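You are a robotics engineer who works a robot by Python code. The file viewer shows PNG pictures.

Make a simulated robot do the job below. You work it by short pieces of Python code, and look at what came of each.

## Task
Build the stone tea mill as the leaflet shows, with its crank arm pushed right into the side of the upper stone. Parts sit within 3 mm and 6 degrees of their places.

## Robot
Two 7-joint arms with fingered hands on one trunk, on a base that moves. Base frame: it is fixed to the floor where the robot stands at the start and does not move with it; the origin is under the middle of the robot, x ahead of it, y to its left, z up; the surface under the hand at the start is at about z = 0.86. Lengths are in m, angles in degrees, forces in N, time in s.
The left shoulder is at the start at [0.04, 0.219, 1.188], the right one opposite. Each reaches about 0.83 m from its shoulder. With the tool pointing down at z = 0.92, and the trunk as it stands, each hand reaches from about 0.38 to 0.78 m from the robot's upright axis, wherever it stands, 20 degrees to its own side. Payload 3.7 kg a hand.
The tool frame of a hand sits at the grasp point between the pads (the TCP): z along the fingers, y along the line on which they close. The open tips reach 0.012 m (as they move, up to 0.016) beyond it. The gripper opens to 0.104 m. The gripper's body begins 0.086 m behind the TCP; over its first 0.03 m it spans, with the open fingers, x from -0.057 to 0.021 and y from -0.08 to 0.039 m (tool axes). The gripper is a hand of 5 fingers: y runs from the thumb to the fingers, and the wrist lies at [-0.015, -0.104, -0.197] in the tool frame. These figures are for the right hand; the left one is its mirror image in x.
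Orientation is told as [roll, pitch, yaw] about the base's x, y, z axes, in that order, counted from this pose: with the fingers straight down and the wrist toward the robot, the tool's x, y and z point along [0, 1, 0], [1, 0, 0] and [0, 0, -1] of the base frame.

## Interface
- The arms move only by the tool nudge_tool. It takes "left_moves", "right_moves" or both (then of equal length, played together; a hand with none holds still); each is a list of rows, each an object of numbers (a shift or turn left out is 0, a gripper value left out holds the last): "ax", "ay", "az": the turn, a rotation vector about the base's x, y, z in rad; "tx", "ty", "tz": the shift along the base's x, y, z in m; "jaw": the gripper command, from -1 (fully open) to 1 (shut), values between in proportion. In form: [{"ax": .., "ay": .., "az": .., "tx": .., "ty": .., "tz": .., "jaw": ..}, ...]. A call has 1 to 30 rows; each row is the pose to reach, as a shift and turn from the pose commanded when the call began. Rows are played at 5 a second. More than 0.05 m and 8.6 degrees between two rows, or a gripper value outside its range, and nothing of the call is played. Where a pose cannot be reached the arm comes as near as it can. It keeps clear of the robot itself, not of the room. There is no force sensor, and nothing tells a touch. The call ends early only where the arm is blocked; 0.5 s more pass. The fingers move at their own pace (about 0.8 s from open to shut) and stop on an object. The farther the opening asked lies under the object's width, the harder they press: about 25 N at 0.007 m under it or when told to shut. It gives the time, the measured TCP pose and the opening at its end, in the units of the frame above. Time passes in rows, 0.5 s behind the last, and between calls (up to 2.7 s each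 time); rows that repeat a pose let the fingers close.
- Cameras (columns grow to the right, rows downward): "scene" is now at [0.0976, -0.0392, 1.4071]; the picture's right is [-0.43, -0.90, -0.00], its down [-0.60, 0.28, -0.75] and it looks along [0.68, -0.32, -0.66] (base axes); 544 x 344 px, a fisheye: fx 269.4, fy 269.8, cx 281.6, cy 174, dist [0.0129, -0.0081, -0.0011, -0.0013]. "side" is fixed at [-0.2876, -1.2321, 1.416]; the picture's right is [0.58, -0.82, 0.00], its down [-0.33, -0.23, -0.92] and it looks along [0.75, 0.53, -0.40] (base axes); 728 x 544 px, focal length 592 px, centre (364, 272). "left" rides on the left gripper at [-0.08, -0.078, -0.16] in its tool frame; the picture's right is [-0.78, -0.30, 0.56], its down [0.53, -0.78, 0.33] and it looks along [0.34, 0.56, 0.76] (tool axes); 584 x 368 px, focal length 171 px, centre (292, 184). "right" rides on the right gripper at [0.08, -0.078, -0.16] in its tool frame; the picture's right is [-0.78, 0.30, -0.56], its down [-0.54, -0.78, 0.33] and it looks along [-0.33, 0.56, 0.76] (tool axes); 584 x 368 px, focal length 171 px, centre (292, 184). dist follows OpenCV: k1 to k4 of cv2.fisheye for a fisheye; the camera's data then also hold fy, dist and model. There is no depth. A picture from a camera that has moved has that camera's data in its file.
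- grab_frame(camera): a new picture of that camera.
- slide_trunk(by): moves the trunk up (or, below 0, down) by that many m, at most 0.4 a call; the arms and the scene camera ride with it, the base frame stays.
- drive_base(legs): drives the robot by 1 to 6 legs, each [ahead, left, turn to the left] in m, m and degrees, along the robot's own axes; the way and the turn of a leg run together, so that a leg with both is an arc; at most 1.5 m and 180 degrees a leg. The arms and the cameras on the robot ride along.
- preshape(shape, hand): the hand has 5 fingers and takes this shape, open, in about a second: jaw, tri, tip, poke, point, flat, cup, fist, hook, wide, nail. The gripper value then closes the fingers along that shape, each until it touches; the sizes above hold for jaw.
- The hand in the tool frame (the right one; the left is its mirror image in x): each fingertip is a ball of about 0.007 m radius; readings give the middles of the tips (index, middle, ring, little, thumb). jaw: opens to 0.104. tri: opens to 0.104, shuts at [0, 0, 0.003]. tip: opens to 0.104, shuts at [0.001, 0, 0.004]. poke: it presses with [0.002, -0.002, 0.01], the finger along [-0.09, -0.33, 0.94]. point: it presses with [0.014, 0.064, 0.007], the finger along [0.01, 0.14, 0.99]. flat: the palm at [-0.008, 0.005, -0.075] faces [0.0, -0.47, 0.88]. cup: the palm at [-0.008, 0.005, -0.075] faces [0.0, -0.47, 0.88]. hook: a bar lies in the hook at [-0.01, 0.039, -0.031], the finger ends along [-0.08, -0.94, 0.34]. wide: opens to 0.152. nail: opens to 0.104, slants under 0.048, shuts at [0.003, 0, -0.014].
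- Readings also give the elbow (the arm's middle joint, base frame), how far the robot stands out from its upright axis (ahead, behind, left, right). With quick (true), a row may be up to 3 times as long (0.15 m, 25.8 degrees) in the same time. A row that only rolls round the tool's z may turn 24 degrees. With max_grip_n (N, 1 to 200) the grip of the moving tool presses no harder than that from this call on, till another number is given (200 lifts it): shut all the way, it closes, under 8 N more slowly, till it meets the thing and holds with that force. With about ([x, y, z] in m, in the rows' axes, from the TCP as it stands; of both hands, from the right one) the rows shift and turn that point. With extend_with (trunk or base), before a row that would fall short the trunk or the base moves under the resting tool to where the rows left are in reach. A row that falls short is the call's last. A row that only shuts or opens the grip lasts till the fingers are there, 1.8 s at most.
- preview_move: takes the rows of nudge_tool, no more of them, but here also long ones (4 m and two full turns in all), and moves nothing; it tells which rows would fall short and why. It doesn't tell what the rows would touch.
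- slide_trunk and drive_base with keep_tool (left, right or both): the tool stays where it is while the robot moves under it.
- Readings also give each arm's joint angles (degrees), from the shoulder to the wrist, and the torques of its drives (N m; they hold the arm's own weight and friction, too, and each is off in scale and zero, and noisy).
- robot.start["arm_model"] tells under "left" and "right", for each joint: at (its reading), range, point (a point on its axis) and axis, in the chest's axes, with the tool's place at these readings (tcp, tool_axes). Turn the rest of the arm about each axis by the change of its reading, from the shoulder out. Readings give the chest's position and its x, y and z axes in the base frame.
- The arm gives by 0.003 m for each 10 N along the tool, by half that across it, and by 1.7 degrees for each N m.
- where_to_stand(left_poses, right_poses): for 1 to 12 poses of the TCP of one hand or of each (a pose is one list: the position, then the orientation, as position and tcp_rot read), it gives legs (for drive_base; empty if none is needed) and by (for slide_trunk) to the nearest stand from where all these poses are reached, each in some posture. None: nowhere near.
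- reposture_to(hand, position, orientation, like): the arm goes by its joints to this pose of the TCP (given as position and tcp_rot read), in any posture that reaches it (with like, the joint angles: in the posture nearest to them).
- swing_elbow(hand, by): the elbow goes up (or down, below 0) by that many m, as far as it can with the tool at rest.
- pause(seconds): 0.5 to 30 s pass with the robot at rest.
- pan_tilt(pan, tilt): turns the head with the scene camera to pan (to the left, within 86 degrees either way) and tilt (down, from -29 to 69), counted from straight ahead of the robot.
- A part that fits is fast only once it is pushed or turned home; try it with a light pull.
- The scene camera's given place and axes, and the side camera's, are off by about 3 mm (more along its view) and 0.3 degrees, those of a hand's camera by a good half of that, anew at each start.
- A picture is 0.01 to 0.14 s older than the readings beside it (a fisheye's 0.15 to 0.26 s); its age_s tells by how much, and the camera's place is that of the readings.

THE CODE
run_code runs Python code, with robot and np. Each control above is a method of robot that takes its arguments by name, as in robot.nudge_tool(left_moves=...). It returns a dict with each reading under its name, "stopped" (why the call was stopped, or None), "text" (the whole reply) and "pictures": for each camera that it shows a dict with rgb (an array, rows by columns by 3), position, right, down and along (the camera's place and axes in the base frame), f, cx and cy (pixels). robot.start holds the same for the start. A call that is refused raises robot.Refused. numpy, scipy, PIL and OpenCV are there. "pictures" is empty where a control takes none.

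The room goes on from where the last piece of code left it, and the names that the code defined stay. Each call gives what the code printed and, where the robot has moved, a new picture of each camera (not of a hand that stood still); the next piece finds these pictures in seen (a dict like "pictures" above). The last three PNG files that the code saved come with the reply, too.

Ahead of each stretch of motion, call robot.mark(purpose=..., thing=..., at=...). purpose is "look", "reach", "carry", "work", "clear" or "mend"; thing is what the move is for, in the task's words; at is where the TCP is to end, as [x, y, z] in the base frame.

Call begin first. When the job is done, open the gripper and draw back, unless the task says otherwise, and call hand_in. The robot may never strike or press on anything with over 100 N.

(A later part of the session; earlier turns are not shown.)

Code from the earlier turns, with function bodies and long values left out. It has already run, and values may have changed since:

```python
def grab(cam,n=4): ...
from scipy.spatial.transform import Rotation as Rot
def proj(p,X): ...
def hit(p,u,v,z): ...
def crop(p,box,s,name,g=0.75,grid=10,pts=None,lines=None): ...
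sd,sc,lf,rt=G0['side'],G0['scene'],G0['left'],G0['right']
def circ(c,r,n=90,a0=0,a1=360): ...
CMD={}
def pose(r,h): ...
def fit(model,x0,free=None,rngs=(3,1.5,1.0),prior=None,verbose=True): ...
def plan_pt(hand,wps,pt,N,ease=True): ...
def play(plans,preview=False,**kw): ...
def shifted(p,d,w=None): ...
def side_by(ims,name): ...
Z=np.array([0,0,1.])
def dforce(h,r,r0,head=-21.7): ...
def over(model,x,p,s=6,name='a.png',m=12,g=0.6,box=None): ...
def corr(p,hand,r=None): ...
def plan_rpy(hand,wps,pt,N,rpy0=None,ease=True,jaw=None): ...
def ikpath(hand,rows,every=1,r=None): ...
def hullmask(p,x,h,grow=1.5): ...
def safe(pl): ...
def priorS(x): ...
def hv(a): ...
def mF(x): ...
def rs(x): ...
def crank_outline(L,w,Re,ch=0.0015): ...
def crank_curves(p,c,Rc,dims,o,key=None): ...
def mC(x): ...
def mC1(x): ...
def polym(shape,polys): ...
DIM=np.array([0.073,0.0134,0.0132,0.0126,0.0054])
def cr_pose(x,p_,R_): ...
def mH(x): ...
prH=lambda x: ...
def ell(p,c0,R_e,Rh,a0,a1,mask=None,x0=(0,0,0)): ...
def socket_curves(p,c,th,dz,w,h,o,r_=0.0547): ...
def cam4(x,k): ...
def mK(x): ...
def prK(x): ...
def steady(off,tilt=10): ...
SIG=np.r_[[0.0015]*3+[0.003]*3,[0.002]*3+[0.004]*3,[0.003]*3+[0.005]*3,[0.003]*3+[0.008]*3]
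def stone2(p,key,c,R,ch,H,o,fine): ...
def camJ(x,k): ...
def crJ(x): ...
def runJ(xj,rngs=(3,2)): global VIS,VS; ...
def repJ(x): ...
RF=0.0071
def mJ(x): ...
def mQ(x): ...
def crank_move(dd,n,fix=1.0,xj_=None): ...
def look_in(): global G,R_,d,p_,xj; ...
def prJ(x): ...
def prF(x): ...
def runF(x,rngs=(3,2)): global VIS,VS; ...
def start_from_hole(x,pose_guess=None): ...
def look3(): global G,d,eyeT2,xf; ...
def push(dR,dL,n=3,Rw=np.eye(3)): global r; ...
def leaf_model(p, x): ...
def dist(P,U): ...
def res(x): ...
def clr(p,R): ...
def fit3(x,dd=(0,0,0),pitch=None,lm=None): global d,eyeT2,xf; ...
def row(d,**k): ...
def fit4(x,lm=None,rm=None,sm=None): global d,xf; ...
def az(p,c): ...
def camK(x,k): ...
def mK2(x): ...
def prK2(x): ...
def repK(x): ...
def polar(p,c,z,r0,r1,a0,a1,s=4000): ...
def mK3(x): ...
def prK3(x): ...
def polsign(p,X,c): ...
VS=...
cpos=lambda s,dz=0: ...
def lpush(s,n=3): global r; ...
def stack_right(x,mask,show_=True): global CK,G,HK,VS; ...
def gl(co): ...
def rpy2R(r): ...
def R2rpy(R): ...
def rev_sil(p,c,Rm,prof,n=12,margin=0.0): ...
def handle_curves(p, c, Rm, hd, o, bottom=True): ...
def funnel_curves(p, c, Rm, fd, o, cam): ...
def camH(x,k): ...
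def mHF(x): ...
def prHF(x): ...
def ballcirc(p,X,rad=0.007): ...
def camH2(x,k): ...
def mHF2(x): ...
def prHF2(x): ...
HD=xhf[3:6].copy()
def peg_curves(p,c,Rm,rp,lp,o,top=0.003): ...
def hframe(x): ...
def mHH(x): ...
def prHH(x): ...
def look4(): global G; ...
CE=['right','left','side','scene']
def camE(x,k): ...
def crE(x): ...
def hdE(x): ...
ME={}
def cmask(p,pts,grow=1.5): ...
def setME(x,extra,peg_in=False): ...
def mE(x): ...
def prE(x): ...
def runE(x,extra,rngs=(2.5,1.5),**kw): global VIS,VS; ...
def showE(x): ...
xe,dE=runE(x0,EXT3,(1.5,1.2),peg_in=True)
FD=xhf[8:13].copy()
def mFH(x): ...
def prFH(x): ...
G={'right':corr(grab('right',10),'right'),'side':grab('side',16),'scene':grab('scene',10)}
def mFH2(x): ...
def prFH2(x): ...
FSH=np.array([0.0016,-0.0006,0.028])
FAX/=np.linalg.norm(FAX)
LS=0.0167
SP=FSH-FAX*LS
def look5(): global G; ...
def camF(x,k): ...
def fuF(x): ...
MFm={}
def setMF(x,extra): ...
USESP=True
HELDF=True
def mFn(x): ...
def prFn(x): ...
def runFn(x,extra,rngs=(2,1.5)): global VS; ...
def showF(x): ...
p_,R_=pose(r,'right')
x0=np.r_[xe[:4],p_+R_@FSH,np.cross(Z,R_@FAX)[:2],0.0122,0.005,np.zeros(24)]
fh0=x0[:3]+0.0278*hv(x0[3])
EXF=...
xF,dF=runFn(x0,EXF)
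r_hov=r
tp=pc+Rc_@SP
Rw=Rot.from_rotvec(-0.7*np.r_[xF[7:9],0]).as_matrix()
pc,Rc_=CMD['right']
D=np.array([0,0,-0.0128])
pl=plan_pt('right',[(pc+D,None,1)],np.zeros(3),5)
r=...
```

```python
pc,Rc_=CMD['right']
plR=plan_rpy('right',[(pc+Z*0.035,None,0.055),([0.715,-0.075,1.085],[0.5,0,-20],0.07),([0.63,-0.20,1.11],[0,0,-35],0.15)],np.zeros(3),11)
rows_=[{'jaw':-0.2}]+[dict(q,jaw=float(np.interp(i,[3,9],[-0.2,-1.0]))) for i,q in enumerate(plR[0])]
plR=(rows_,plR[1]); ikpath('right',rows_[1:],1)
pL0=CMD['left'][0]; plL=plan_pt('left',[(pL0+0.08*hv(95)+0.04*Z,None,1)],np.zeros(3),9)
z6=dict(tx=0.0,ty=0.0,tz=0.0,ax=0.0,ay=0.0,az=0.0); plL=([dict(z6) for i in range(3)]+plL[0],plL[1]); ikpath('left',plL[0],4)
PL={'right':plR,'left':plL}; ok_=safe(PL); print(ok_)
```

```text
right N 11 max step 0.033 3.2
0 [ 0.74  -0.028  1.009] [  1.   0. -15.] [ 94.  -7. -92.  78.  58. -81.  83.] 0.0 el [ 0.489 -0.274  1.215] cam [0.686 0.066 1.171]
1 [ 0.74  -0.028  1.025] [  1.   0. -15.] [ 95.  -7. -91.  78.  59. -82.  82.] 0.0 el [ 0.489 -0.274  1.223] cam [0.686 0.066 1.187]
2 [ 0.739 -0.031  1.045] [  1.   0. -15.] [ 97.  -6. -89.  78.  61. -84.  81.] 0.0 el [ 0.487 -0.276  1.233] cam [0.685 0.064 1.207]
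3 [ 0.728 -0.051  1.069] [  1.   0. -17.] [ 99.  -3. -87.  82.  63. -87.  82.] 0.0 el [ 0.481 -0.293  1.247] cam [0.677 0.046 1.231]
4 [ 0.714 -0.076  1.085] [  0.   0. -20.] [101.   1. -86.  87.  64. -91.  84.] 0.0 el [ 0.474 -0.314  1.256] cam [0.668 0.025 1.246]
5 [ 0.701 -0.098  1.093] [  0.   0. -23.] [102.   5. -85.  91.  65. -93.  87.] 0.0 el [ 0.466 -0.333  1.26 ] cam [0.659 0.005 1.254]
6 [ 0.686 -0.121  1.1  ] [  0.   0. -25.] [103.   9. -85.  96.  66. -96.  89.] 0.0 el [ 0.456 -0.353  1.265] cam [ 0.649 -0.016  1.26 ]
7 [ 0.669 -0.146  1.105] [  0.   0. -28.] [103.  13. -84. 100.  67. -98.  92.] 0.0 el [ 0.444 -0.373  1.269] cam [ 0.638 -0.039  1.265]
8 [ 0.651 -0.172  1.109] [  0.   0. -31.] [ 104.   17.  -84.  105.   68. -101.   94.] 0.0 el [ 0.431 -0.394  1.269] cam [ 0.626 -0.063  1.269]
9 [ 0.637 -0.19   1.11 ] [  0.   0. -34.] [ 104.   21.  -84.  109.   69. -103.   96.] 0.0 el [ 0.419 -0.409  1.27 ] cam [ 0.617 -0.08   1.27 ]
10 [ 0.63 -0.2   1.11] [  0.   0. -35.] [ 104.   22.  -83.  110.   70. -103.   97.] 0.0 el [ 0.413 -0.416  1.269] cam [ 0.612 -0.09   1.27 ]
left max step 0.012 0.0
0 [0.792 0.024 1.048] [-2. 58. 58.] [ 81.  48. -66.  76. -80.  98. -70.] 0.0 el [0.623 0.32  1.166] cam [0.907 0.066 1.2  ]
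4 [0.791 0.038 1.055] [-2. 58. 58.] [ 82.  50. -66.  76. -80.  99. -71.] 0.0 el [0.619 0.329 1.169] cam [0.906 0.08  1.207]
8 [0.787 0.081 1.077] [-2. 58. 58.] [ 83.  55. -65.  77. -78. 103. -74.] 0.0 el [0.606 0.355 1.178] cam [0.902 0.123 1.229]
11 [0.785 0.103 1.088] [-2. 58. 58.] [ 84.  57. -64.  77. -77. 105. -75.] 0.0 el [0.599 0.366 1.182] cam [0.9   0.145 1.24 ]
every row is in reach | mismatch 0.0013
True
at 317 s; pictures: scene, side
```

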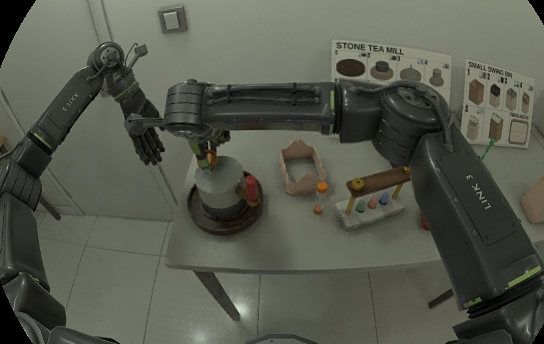

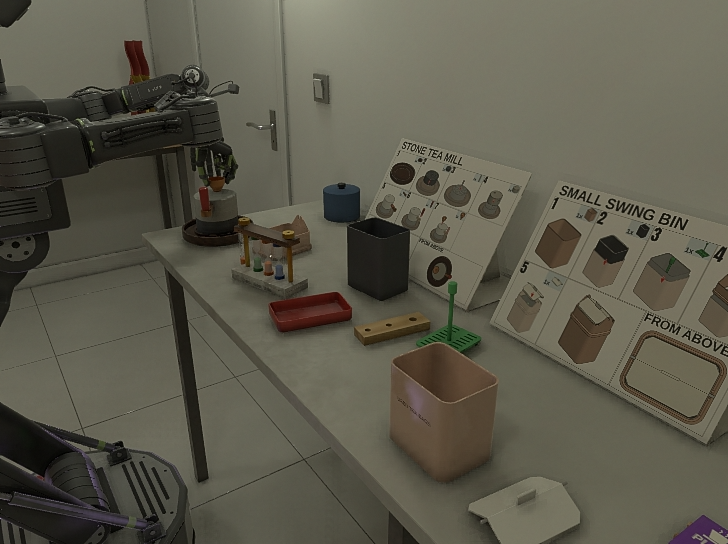

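```python
robot.mark(purpose='clear',thing='let go of the funnel and draw back from the tea mill',at=[0.63,-0.20,1.11])
r=play(PL)
G={'right':corr(grab('right',14),'right'),'side':grab('side',20),'left':grab('left',14),'scene':grab('scene',14)}
def boxof(p,m=8):
    U=proj(p,np.r_[circ([0.717,-0.042,0.862],0.095,20),circ([0.717,-0.042,0.887],0.095,20),circ([0.637,-0.097,1.02],0.013,8),circ([0.741,-0.027,1.01],0.023,8)]); return (U[:,0].min()-m,U[:,1].min()-m,U[:,0].max()+m,U[:,1].max()+m)
crop(G['right'],boxof(G['right']),8,'a.png',g=0.6)
side_by([crop(G['side'],boxof(G['side']),10,None,g=0.6),crop(G['left'],boxof(G['left']),7,None,g=0.6)],'b.png'); crop(G['scene'],boxof(G['scene']),9,'c.png',g=0.6)
```

```text
right err [-1.  -0.6  0.1] [-0.44  0.07 -0.1 ]
left err [-2.1 -2.5 -0.1] [ 0.1   0.33 -0.26]
t 321.2 stopped None base [0.2177, -0.0016, -20.8] chest [0.2205, 0.0002, 1.191]
right [0.629, -0.2006, 1.1101] [-0.4, -0.2, -35.1] gap 0.1008 q [107.6, 22.3, -86.5, 110.9, 72.0, -101.5, 98.8] el [0.4096, -0.4169, 1.2831] tq [13.63, 1.96, 5.91, -1.56, -0.79, -0.07, 0.11]
left [0.7834, 0.1008, 1.0877] [-1.1, 58.0, 58.5] gap 0.0003 q [84.2, 57.7, -63.2, 78.2, -76.6, 105.6, -74.8] el [0.5957, 0.3658, 1.1829] tq [8.8, 2.5, 4.08, 0.24, 0.33, -0.08, -0.07]
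at 321 s; pictures: scene, right, left, side, a.png, b.png, c.png
```

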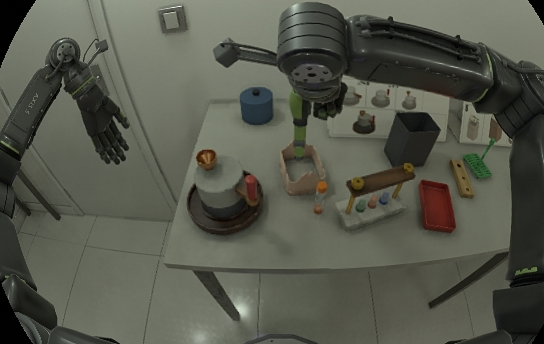

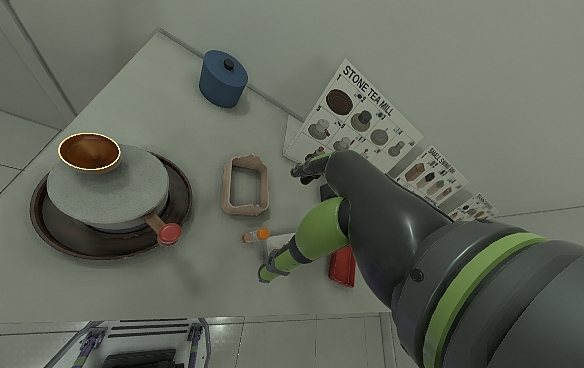

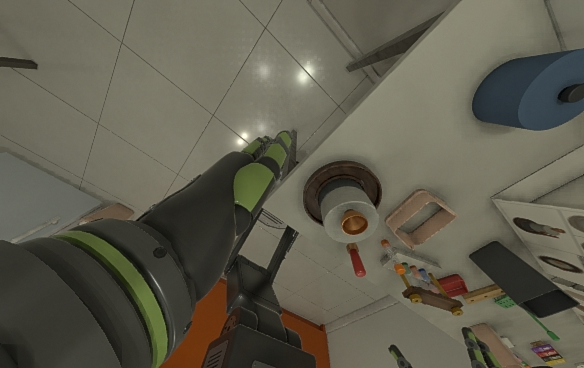

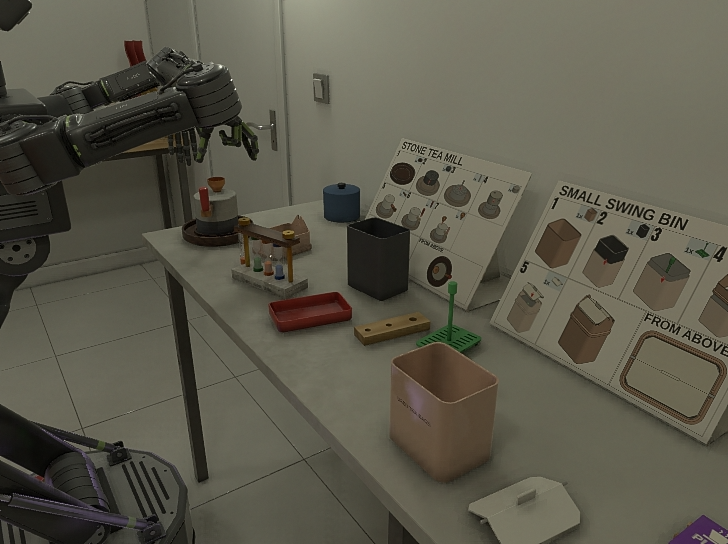

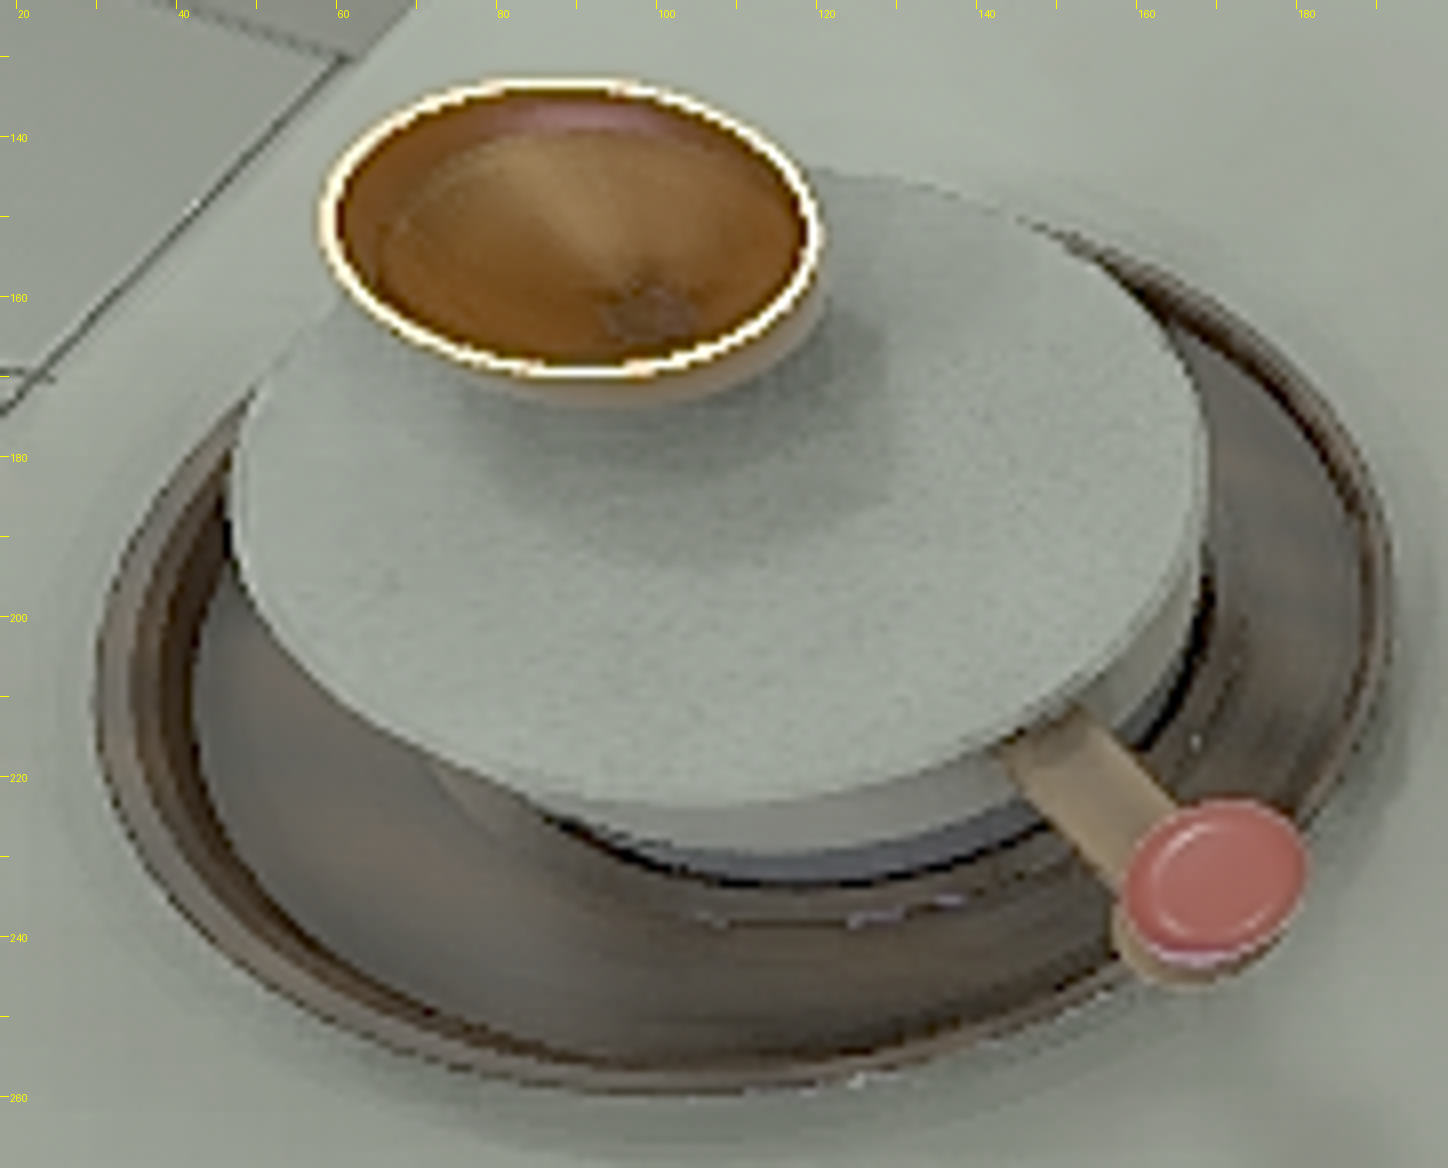

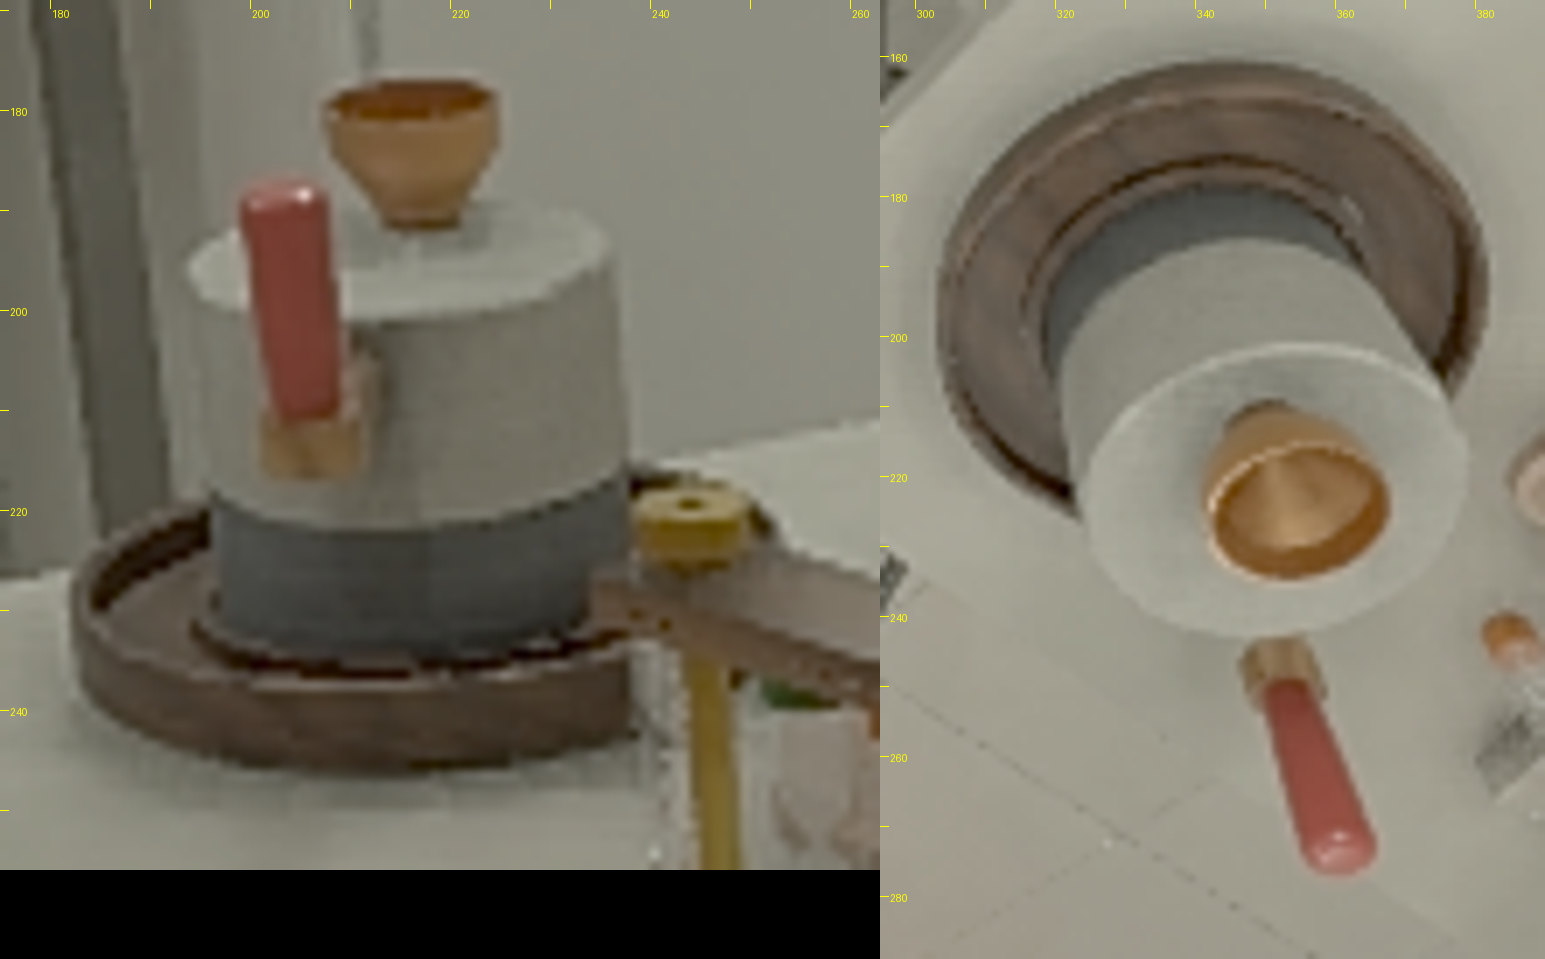

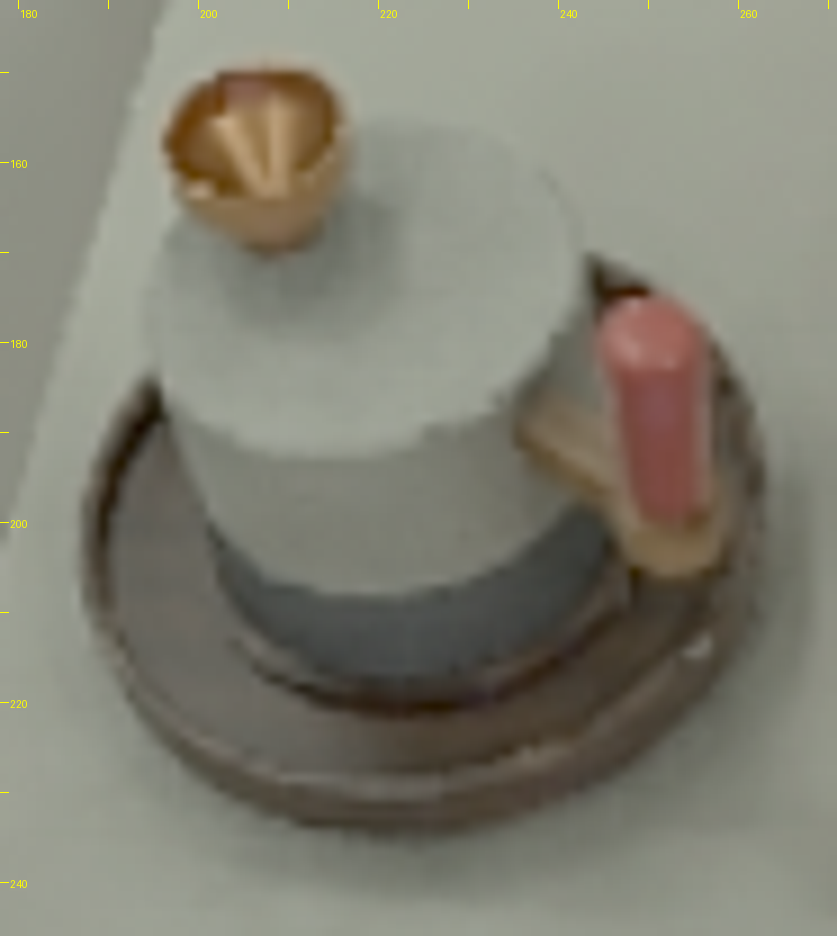

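```python
# x: 0-38 as mE ; 39-41 funnel collar, 42-43 tilt ; 44-46 tray rim centre ; 47-48 lower stone foot
HELD=False; USEPEG=False
def setALL(x):
    setME(x,{'side':[[(233,215),(270,215),(270,260),(233,260)]]},peg_in=True)
    for k,cam in enumerate(CE):
        p=camE(x,k); c=x[39:42]
        fm=cmask(p,np.r_[circ([0,0,FD[0]],FD[1],24),circ([0,0,FD[0]-FD[2]],FD[1],24),circ([0,0,0],0.0105,20)]+c,1.5)
        ME[cam]['stone']=ME[cam]['stone']|fm
        ME[cam]['tray']=ME[cam]['stone']|hullmask(p,np.r_[x[:3],0,0],0.1,2)
        ME[cam]['foot']=ME[cam]['stone'].copy()
        a=az(p,x[44:46]); D_=np.linalg.norm((p['position']-x[44:47])[:2]); TT[cam]=(a,np.degrees(np.arccos(min(1,0.094/D_)))+8)
        if cam=='right': ME[cam]['crank']=ME[cam]['crank']
TT={}
def mALL(x):
    out=[]
    ce,Re=crE(x); c,Rm=hdE(x); cf,Rf=x[39:42],Rot.from_rotvec([x[42],x[43],0]).as_matrix()
    for k,cam in enumerate(CE):
        p=camE(x,k); M=ME[cam]; a,t=TT[cam]
        out+=stone2(p,'e'+cam,x[:3],0.0546,0.002,0.0572,dict(thr=2,mask=M['stone']),False)
        out+=crank_curves(p,ce,Re,[DIM[0],0.0133,0.0133,DIM[3],DIM[4]],dict(thr=3,mask=M['crank']),'e'+cam)[:-1]
        if cam=='right': out.append((p,circ([0,0,HD[0]-0.003],HD[2],40,0,351)@Rm.T+c,dict(thr=3)))
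        else: out+=handle_curves(p,c,Rm,HD,dict(thr=2))
        if cam=='right': out+=[(p,circ([0,0,FD[0]],FD[1]+0.0002,50,0,353)@Rf.T+cf,dict(thr=3)),(p,circ([0,0,FD[0]-FD[2]],FD[1]+0.0002,20,a-50,a+50)@Rf.T+cf,dict(thr=3))]
        else: out+=funnel_curves(p,cf,Rf,[FD[0],FD[1],FD[2],0.0122,0.005],dict(thr=2),cam)[:4]
        out.append((p,circ(x[44:47],0.094,120,a+t,a+360-t),dict(thr=3,mask=M['tray'])))
        if t>35: out.append((p,circ([x[44],x[45],x[46]-0.0245],0.0936,40,a-t+20,a+t-20),dict(thr=3,mask=M['foot'])))
    return out
def prALL(x): return np.r_[prE(x),x[42:44]/0.05,x[13:15]/0.1]
x0=np.r_[xe,xe[:3]+0.0278*hv(34.3),0,0,0.7175,-0.0425,0.8873]
x0[15:27]=0; x0[33:39]=0
ht=x0[10:13]+Z*0.055
for k,cam,uv in ((0,'right',(169.7,232.5)),(1,'left',(360.5,272.5)),(3,'scene',(250,178.5))):
    dl=hit(G[cam],*uv,ht[2])-ht; x0[15+6*k:18+6*k]=-dl; print(cam,dl.round(4))
xa=x0
for rg in ((2.5,1.5),(1.5,1.2),(1.0,1.0)):
    VIS={};VS={}; setALL(xa); xa=fit(mALL,xa,None,rngs=rg,prior=prALL,verbose=False)
ce,Re=crE(xa); c,Rm=hdE(xa); top=ce+Re[:,2]*0.00665
th=np.degrees(np.arctan2(*(xa[:2]-ce[:2])[::-1]))
print('upper-tray mm',((xa[:3]-xa[44:47])*1000).round(1))
print('eye r',np.linalg.norm((ce-xa[:3])[:2]).round(4),'dz',(ce[2]-xa[2]).round(4),'ypr',xa[7:10].round(1),'th',xa[3].round(1),th.round(1))
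print('handle shoulder - eye top mm',((c-top)@Re*1000).round(1),'tilt vs crank',np.degrees(Rm[:,2]@Re)[:2].round(1),'world',np.degrees(xa[13:15]).round(1))
print('funnel collar - feed hole mm',((xa[39:42]-xa[:3]-0.0278*hv(34.3))*1000).round(1),'tilt',np.degrees(xa[42:44]).round(1)); print(xa[15:39].round(4))
side_by([over(mALL,xa,G['right'],6.5,None,m=4),over(mALL,xa,G['left'],7,None,m=4)],'a.png'); side_by([over(mALL,xa,G['side'],12,None,m=4),over(mALL,xa,G['scene'],10,None,m=4)],'b.png')
A_=crop(sd,(130,130,728,544),1.55,None,g=0.75,grid=0); B_=crop(G['side'],(130,130,728,544),1.55,None,g=0.75,grid=0); side_by([A_,B_],'c.png')
```

```text
right [-0.001  -0.0013  0.    ]
left [0.0052 0.0059 0.    ]
scene [ 0.0066 -0.0018  0.    ]
upper-tray mm [-0.1 -0.1 85.9]
eye r 0.095 dz -0.0201 ypr [33.7 -2.2 -0.2] th 34.0 33.8
handle shoulder - eye top mm [-1.3 -0.6  1. ] tilt vs crank [ 2.2 -0.3] world [0.1 0.1]
funnel collar - feed hole mm [-0.7  0.2  1.1] tilt [0.7 0.7]
[-0.      0.0006 -0.002  -0.0012 -0.0003  0.0032  0.0001 -0.0026  0.0017 -0.001   0.0015 -0.0009  0.001   0.0001  0.0018  0.0006  0.0072 -0.004
 -0.0017 -0.0001 -0.0004  0.0055  0.0047 -0.0063]
at 321 s; pictures: a.png, b.png, c.png
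```

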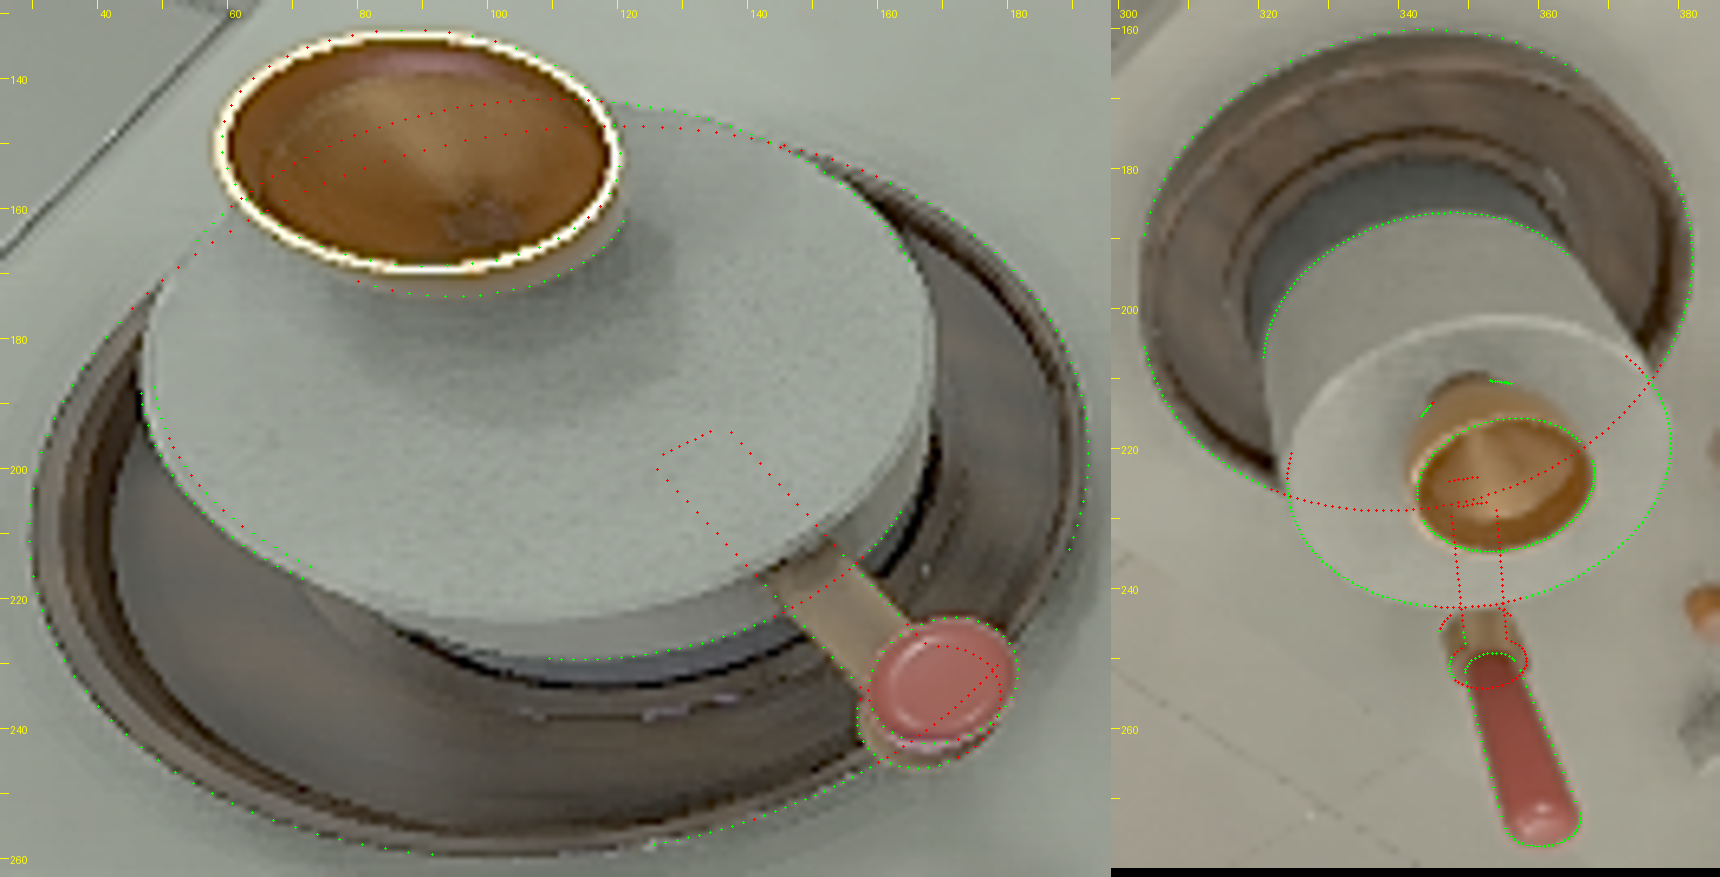

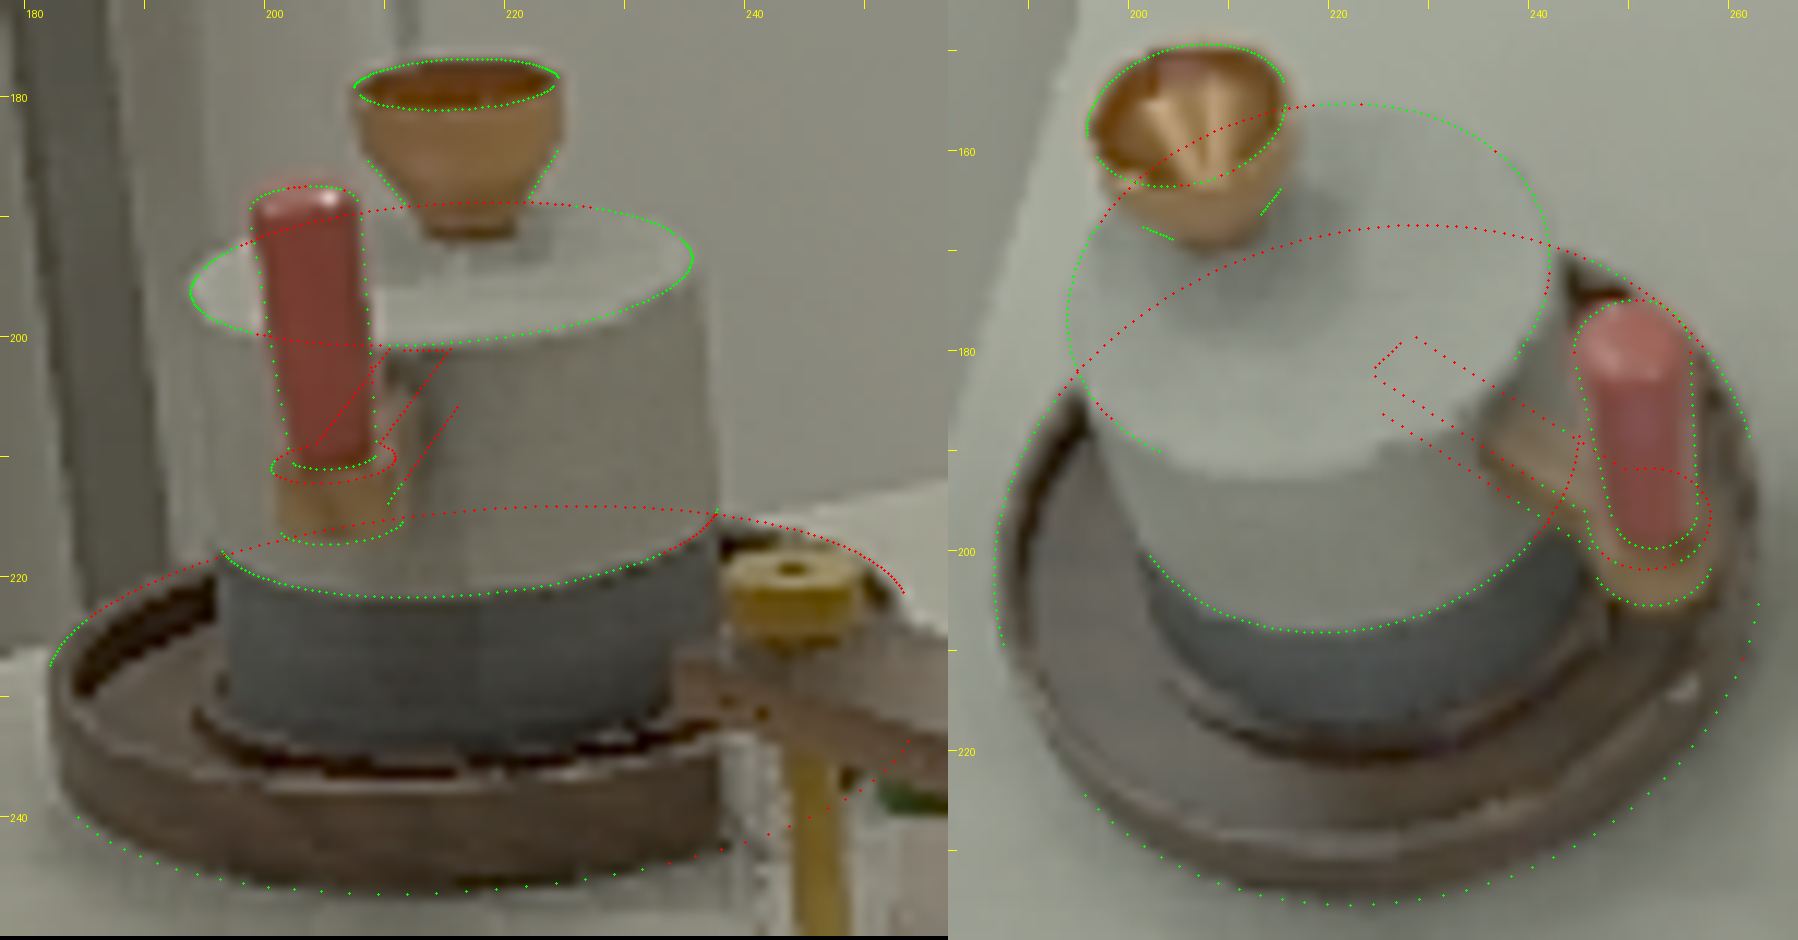

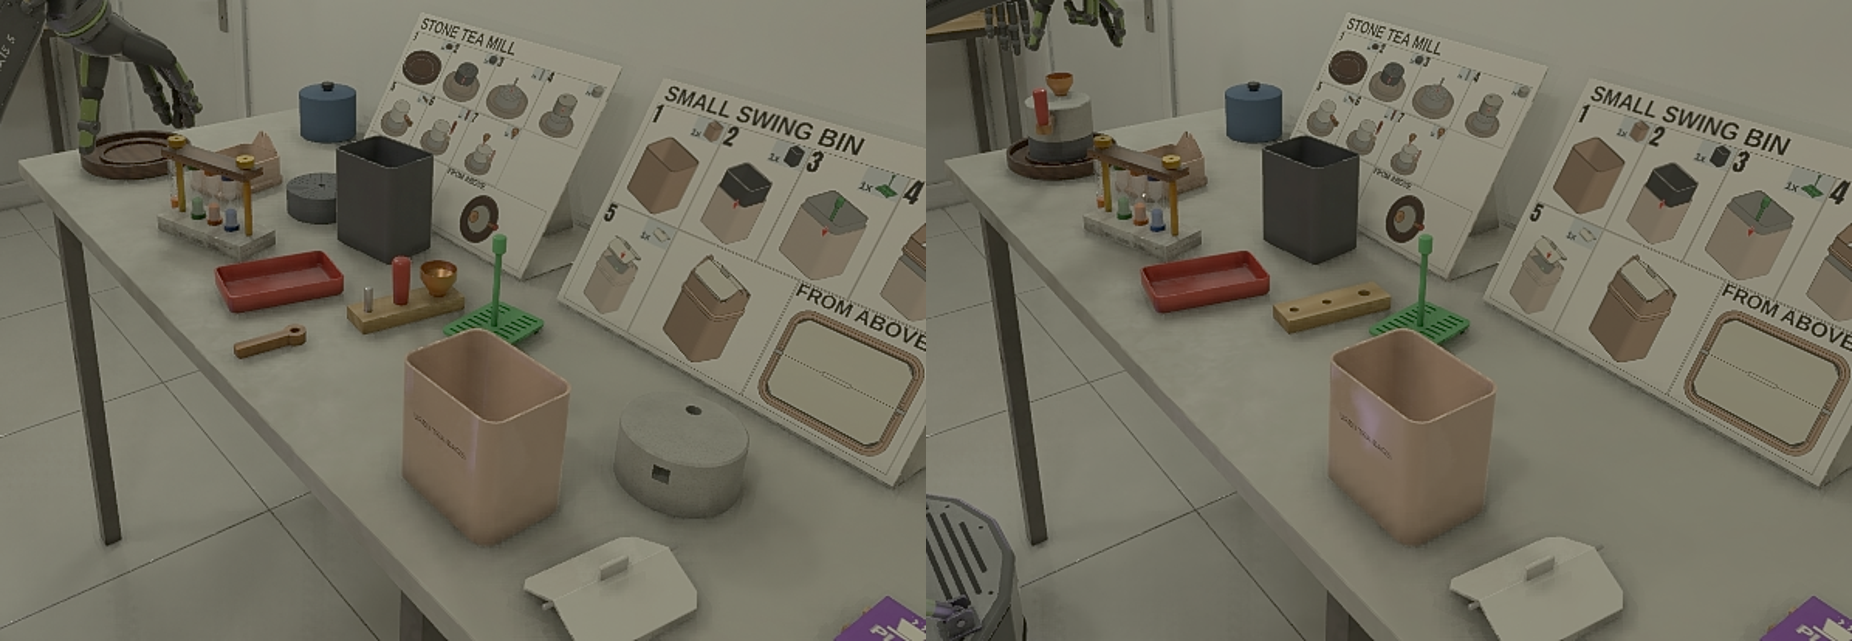

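Request:
hand_in()

```text
Handed in.
```

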